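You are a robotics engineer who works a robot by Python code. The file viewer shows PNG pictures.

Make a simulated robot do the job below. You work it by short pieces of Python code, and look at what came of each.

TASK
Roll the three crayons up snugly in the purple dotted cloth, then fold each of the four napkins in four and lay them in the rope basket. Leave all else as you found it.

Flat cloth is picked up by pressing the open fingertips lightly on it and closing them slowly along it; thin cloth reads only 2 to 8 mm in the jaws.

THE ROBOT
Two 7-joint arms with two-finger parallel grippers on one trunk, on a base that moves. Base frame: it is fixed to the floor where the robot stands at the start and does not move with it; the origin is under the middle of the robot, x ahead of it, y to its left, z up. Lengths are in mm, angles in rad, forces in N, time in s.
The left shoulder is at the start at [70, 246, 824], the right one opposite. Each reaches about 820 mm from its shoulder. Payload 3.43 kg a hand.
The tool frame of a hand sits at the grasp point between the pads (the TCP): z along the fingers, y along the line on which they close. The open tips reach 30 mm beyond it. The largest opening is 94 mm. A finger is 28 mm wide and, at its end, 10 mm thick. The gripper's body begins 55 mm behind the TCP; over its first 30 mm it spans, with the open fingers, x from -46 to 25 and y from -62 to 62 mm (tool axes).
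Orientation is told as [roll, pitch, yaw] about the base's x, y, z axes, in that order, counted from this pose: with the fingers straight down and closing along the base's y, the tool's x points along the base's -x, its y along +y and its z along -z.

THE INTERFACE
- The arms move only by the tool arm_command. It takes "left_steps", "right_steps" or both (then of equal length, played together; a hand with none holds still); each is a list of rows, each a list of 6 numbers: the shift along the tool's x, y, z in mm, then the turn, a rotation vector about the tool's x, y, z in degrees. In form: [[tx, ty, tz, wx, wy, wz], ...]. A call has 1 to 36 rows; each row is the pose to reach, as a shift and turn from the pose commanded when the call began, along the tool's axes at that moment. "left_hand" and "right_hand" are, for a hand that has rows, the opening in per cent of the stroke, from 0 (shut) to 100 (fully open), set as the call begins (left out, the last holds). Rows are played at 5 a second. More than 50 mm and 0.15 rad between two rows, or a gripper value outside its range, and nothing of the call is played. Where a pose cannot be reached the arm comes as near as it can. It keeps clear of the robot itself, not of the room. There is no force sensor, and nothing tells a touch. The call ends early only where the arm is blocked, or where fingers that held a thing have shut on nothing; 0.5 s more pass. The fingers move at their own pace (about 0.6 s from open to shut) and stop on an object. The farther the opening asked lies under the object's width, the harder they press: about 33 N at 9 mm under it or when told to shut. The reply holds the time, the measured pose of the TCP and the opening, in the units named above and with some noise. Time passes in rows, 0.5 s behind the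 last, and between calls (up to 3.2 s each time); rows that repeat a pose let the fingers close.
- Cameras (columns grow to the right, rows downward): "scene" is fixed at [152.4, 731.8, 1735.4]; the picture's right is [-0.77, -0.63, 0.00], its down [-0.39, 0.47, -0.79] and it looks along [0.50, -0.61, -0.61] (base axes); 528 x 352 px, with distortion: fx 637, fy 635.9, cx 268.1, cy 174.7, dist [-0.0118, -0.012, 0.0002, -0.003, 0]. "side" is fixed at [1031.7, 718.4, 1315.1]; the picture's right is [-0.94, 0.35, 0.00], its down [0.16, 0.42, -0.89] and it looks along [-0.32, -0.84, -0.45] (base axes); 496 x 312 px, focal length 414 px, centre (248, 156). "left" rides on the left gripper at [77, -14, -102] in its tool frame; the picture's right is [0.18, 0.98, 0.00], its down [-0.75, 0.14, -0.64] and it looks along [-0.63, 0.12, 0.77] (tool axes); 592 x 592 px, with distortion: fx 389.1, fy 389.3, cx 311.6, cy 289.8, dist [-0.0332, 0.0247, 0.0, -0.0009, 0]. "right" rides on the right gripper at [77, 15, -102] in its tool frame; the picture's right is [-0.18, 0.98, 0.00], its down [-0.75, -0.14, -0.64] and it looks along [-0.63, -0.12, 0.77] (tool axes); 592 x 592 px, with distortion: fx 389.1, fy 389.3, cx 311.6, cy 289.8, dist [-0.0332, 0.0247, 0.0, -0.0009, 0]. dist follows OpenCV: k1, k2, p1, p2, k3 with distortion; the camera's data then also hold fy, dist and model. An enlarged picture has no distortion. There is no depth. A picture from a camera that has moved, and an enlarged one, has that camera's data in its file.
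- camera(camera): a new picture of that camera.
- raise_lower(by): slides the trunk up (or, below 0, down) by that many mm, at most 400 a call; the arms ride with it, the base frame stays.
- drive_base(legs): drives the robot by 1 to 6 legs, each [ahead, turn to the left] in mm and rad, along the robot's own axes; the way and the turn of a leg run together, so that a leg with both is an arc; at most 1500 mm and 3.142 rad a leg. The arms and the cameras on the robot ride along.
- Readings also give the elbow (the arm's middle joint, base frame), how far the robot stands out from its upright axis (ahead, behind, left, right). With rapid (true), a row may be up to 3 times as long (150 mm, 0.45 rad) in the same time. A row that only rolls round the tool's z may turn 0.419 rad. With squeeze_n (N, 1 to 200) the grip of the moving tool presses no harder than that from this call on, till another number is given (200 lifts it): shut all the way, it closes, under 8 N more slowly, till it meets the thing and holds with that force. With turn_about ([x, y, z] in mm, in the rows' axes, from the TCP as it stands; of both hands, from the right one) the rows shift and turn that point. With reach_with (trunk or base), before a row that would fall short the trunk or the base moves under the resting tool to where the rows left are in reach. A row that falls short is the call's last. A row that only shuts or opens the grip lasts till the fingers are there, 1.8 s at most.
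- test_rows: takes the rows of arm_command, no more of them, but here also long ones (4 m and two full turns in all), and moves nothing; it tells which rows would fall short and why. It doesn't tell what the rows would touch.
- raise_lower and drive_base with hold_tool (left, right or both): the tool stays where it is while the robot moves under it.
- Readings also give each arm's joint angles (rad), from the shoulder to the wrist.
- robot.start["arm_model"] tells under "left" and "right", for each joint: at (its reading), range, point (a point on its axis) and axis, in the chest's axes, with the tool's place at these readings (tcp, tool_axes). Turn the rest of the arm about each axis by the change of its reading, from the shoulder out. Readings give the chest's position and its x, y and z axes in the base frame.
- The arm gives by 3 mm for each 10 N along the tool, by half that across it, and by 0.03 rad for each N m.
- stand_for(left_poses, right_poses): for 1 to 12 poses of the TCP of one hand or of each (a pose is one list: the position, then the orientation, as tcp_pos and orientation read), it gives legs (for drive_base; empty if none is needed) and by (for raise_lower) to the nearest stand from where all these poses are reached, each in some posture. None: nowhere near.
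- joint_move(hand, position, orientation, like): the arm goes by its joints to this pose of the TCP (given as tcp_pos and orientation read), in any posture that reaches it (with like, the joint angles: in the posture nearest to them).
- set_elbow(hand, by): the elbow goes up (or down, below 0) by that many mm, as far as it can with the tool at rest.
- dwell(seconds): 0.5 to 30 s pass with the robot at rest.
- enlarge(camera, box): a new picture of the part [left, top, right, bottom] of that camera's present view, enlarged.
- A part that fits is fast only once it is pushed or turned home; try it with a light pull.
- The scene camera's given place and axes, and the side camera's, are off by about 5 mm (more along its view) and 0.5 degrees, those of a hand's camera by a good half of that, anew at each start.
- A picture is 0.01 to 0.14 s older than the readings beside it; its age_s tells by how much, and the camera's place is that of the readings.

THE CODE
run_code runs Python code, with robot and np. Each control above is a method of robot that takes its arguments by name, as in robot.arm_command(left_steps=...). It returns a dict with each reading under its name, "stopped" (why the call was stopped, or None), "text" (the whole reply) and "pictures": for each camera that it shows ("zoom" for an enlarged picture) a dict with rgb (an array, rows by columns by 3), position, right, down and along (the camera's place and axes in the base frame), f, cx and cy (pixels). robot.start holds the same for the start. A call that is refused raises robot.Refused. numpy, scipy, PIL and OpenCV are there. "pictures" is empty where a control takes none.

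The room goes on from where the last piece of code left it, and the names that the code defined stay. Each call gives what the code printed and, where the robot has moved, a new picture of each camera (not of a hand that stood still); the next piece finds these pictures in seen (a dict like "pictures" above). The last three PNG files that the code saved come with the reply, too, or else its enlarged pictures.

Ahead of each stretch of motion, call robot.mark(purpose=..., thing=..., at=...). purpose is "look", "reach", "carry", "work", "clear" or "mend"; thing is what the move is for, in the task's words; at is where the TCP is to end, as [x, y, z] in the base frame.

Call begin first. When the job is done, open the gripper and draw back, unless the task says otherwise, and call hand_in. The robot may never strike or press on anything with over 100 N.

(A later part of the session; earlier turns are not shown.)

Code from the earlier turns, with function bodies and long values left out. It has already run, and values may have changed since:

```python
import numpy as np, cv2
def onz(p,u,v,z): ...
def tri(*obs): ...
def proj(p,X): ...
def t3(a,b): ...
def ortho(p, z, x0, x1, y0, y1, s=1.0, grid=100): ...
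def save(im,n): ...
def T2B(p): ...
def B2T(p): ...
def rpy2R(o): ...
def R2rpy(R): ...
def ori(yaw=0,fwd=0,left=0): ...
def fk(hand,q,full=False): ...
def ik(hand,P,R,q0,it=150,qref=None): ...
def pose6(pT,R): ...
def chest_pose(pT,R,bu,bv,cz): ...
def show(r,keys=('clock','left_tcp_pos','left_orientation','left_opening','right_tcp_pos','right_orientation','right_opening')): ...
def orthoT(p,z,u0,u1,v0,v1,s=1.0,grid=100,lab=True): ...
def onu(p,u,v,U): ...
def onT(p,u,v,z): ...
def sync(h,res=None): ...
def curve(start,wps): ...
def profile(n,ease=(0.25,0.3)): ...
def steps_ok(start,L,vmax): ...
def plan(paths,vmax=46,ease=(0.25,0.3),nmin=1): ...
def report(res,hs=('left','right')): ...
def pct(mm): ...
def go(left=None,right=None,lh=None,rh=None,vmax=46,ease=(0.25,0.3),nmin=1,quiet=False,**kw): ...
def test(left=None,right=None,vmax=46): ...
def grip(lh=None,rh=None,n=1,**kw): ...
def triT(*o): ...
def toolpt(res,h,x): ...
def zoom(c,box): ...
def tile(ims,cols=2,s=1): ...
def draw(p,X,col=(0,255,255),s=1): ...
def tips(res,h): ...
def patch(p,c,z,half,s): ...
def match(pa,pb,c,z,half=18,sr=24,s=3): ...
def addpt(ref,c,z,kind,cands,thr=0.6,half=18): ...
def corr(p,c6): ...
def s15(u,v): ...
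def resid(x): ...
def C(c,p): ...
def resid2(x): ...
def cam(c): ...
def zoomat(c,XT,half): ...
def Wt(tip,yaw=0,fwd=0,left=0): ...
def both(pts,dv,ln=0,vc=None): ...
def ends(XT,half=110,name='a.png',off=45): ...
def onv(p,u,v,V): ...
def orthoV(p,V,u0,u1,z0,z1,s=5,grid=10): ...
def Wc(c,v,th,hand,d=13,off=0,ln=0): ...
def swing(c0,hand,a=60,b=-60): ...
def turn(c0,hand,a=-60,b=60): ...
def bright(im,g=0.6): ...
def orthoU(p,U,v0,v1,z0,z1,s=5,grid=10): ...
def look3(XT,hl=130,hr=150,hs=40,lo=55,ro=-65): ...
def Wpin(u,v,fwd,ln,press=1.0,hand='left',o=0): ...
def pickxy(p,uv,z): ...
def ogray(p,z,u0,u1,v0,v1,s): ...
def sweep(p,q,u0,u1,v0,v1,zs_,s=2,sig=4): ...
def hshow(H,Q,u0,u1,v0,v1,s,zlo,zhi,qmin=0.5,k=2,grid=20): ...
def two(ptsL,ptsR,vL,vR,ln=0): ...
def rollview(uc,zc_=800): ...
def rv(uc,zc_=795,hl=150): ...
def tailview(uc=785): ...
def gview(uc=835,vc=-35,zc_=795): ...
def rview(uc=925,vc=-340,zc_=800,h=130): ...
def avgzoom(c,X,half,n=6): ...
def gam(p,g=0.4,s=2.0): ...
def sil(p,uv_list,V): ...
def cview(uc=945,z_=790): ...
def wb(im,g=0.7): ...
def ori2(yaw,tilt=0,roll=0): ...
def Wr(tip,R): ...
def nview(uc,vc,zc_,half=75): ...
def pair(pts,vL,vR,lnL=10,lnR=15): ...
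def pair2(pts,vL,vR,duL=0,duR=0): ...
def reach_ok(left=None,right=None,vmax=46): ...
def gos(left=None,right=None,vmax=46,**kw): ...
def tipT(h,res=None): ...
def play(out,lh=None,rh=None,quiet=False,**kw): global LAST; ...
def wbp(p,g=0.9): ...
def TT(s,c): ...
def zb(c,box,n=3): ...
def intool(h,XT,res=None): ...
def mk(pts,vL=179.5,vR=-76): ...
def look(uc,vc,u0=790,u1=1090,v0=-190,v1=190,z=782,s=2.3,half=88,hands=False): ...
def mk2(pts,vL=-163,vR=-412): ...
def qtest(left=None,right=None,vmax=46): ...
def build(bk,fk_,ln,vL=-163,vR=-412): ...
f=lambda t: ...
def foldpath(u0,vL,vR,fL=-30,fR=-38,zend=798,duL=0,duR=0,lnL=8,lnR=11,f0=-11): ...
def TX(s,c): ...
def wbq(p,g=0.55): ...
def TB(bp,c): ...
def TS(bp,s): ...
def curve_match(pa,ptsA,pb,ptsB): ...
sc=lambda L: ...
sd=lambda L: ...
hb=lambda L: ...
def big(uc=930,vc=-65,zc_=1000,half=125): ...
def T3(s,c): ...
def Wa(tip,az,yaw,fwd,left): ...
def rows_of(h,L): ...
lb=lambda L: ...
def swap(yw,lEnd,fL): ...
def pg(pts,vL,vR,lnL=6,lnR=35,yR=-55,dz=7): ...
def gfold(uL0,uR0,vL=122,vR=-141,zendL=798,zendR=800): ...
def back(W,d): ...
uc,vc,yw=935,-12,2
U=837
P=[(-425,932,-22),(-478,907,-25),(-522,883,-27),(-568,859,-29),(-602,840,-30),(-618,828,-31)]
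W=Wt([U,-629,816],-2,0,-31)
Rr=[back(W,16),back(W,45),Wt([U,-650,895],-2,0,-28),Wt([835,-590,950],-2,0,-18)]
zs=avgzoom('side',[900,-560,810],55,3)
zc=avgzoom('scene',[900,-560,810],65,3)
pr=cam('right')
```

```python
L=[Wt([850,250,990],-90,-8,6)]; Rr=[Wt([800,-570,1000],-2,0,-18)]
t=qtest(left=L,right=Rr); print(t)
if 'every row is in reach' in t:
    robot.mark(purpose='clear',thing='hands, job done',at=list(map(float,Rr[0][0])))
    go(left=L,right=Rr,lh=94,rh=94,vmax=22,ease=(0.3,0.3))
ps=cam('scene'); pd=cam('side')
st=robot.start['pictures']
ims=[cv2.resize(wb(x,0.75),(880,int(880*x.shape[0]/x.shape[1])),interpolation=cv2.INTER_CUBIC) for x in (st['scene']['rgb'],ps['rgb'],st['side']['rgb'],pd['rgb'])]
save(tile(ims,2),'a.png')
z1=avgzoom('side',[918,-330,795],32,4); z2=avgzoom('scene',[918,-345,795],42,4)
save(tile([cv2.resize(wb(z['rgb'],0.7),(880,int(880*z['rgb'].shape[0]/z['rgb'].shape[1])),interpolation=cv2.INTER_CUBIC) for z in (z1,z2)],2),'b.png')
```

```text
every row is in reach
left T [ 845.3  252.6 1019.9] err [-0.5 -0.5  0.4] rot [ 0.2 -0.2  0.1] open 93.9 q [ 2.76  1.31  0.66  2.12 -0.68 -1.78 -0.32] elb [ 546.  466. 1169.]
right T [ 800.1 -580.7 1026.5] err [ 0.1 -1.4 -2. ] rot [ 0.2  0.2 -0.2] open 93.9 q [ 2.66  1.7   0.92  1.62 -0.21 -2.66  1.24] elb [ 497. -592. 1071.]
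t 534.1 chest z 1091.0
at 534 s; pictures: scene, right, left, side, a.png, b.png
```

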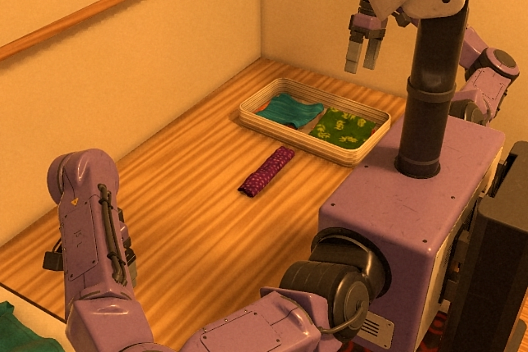

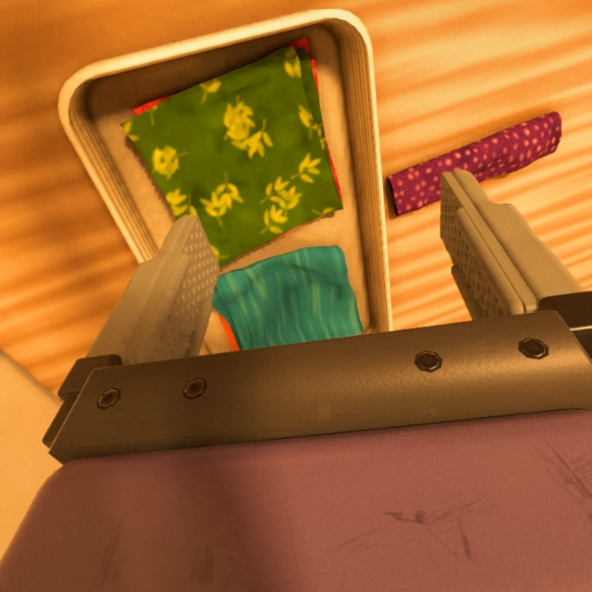

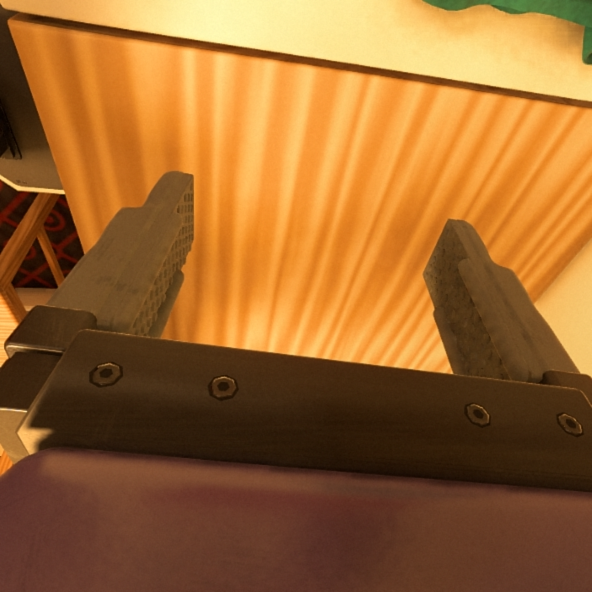

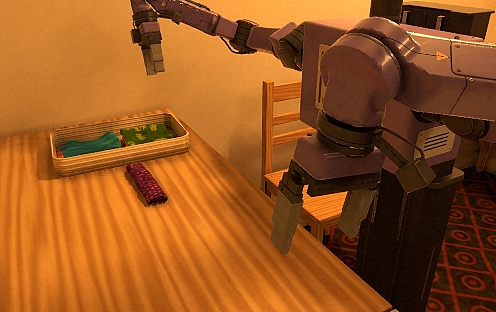

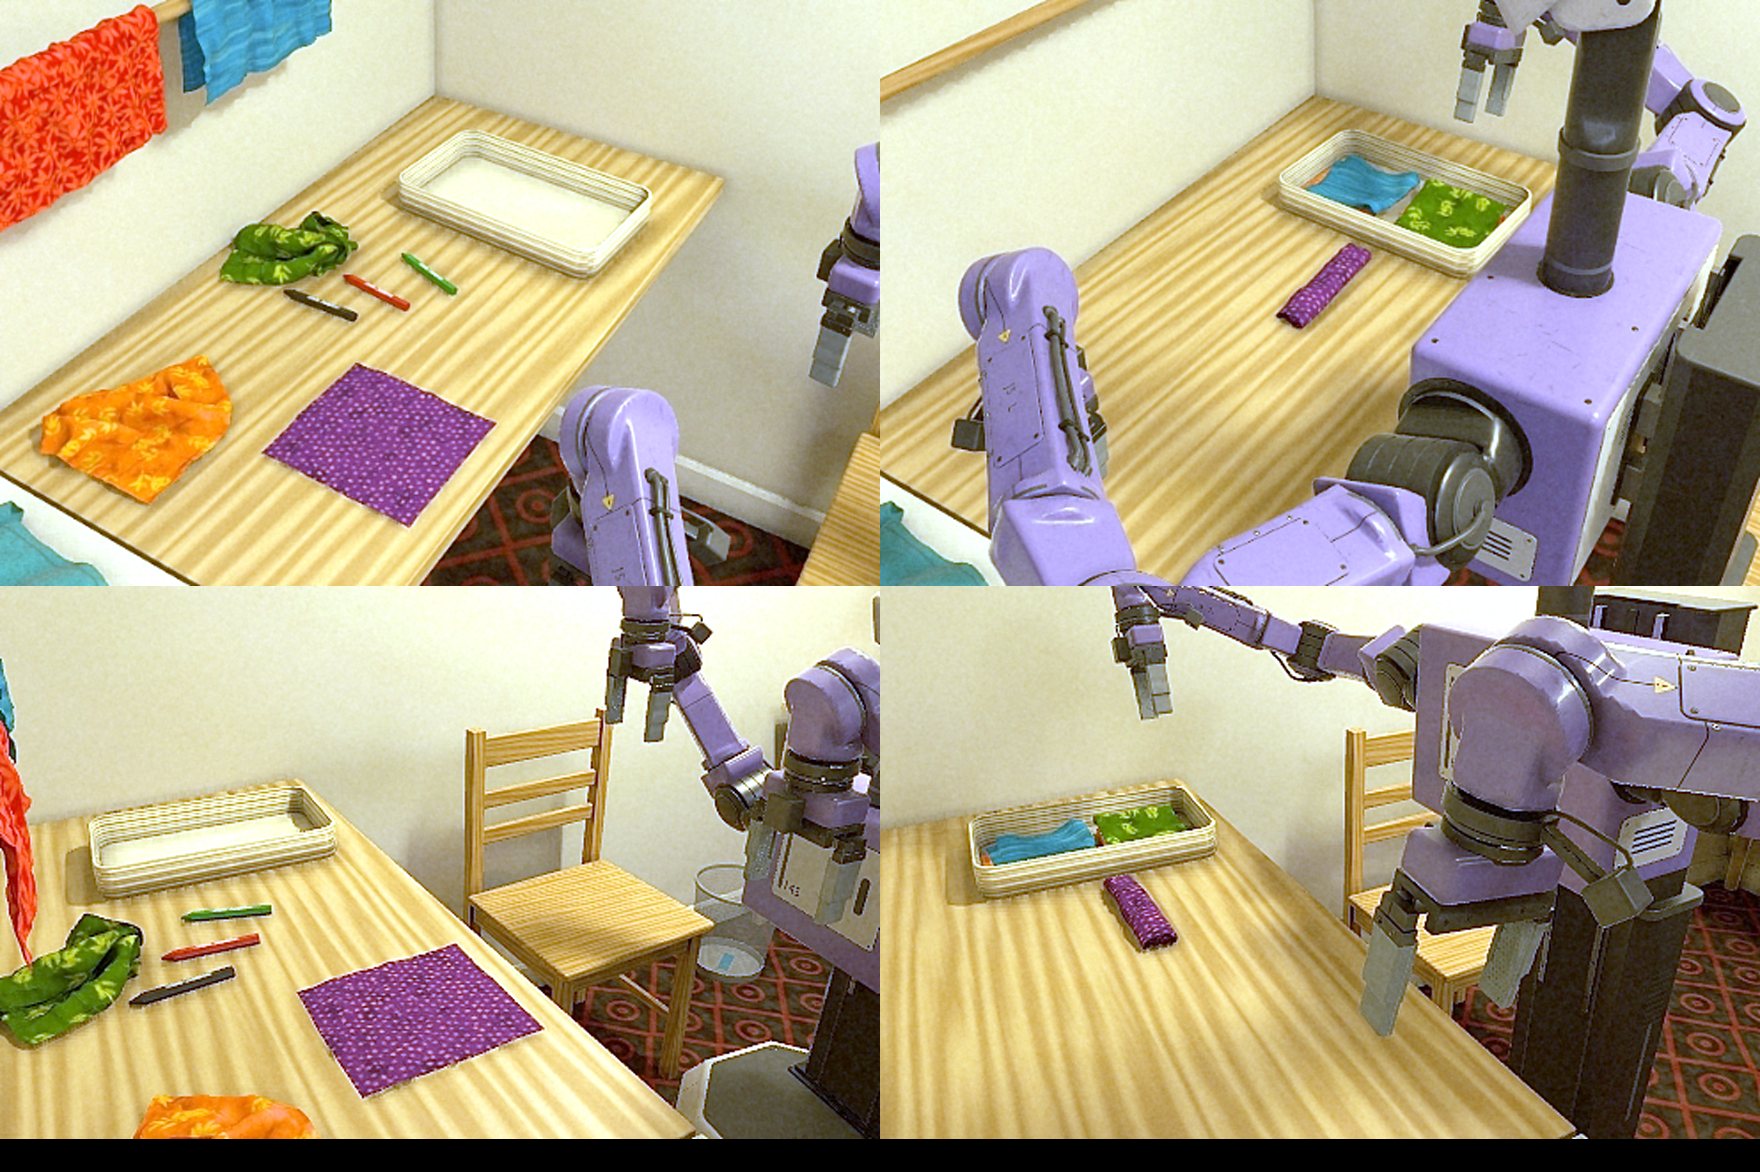

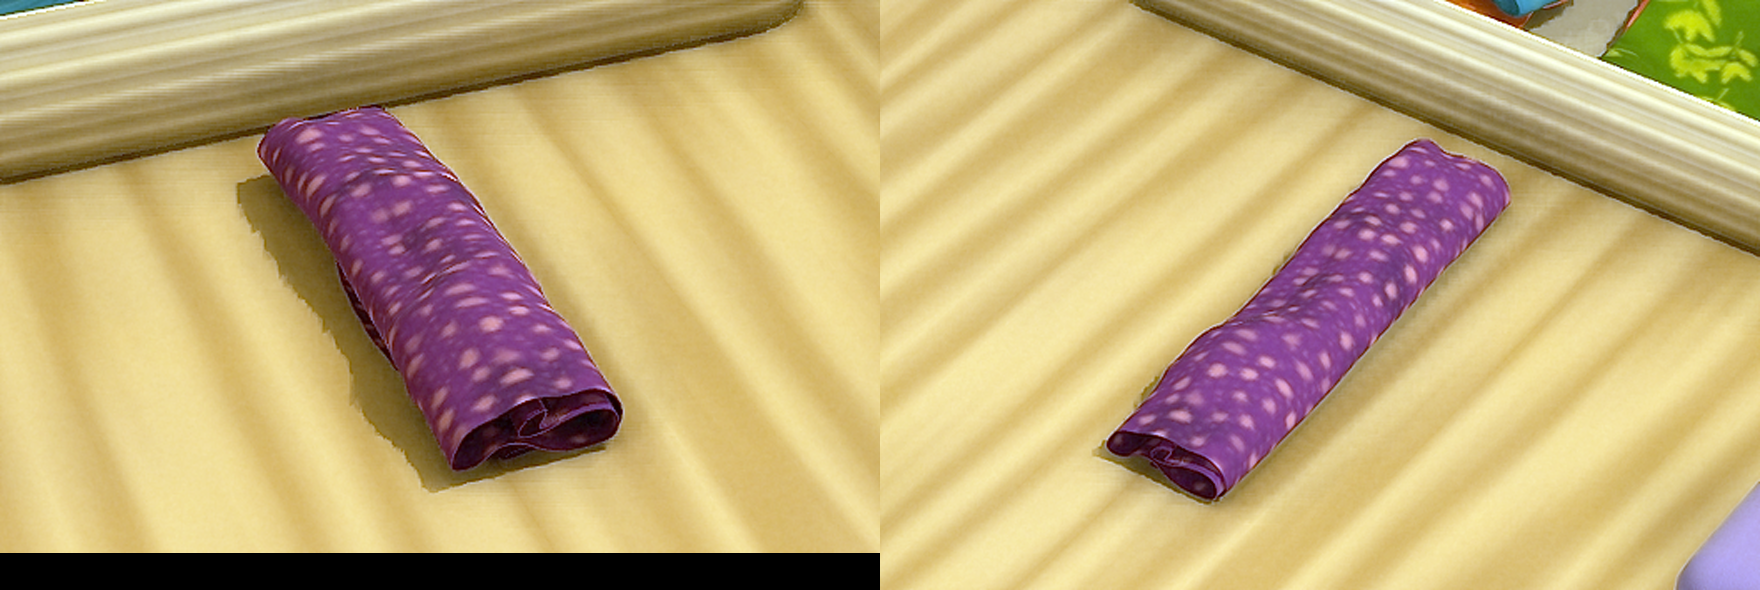

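Request:
hand_in()

```text
Handed in.
```

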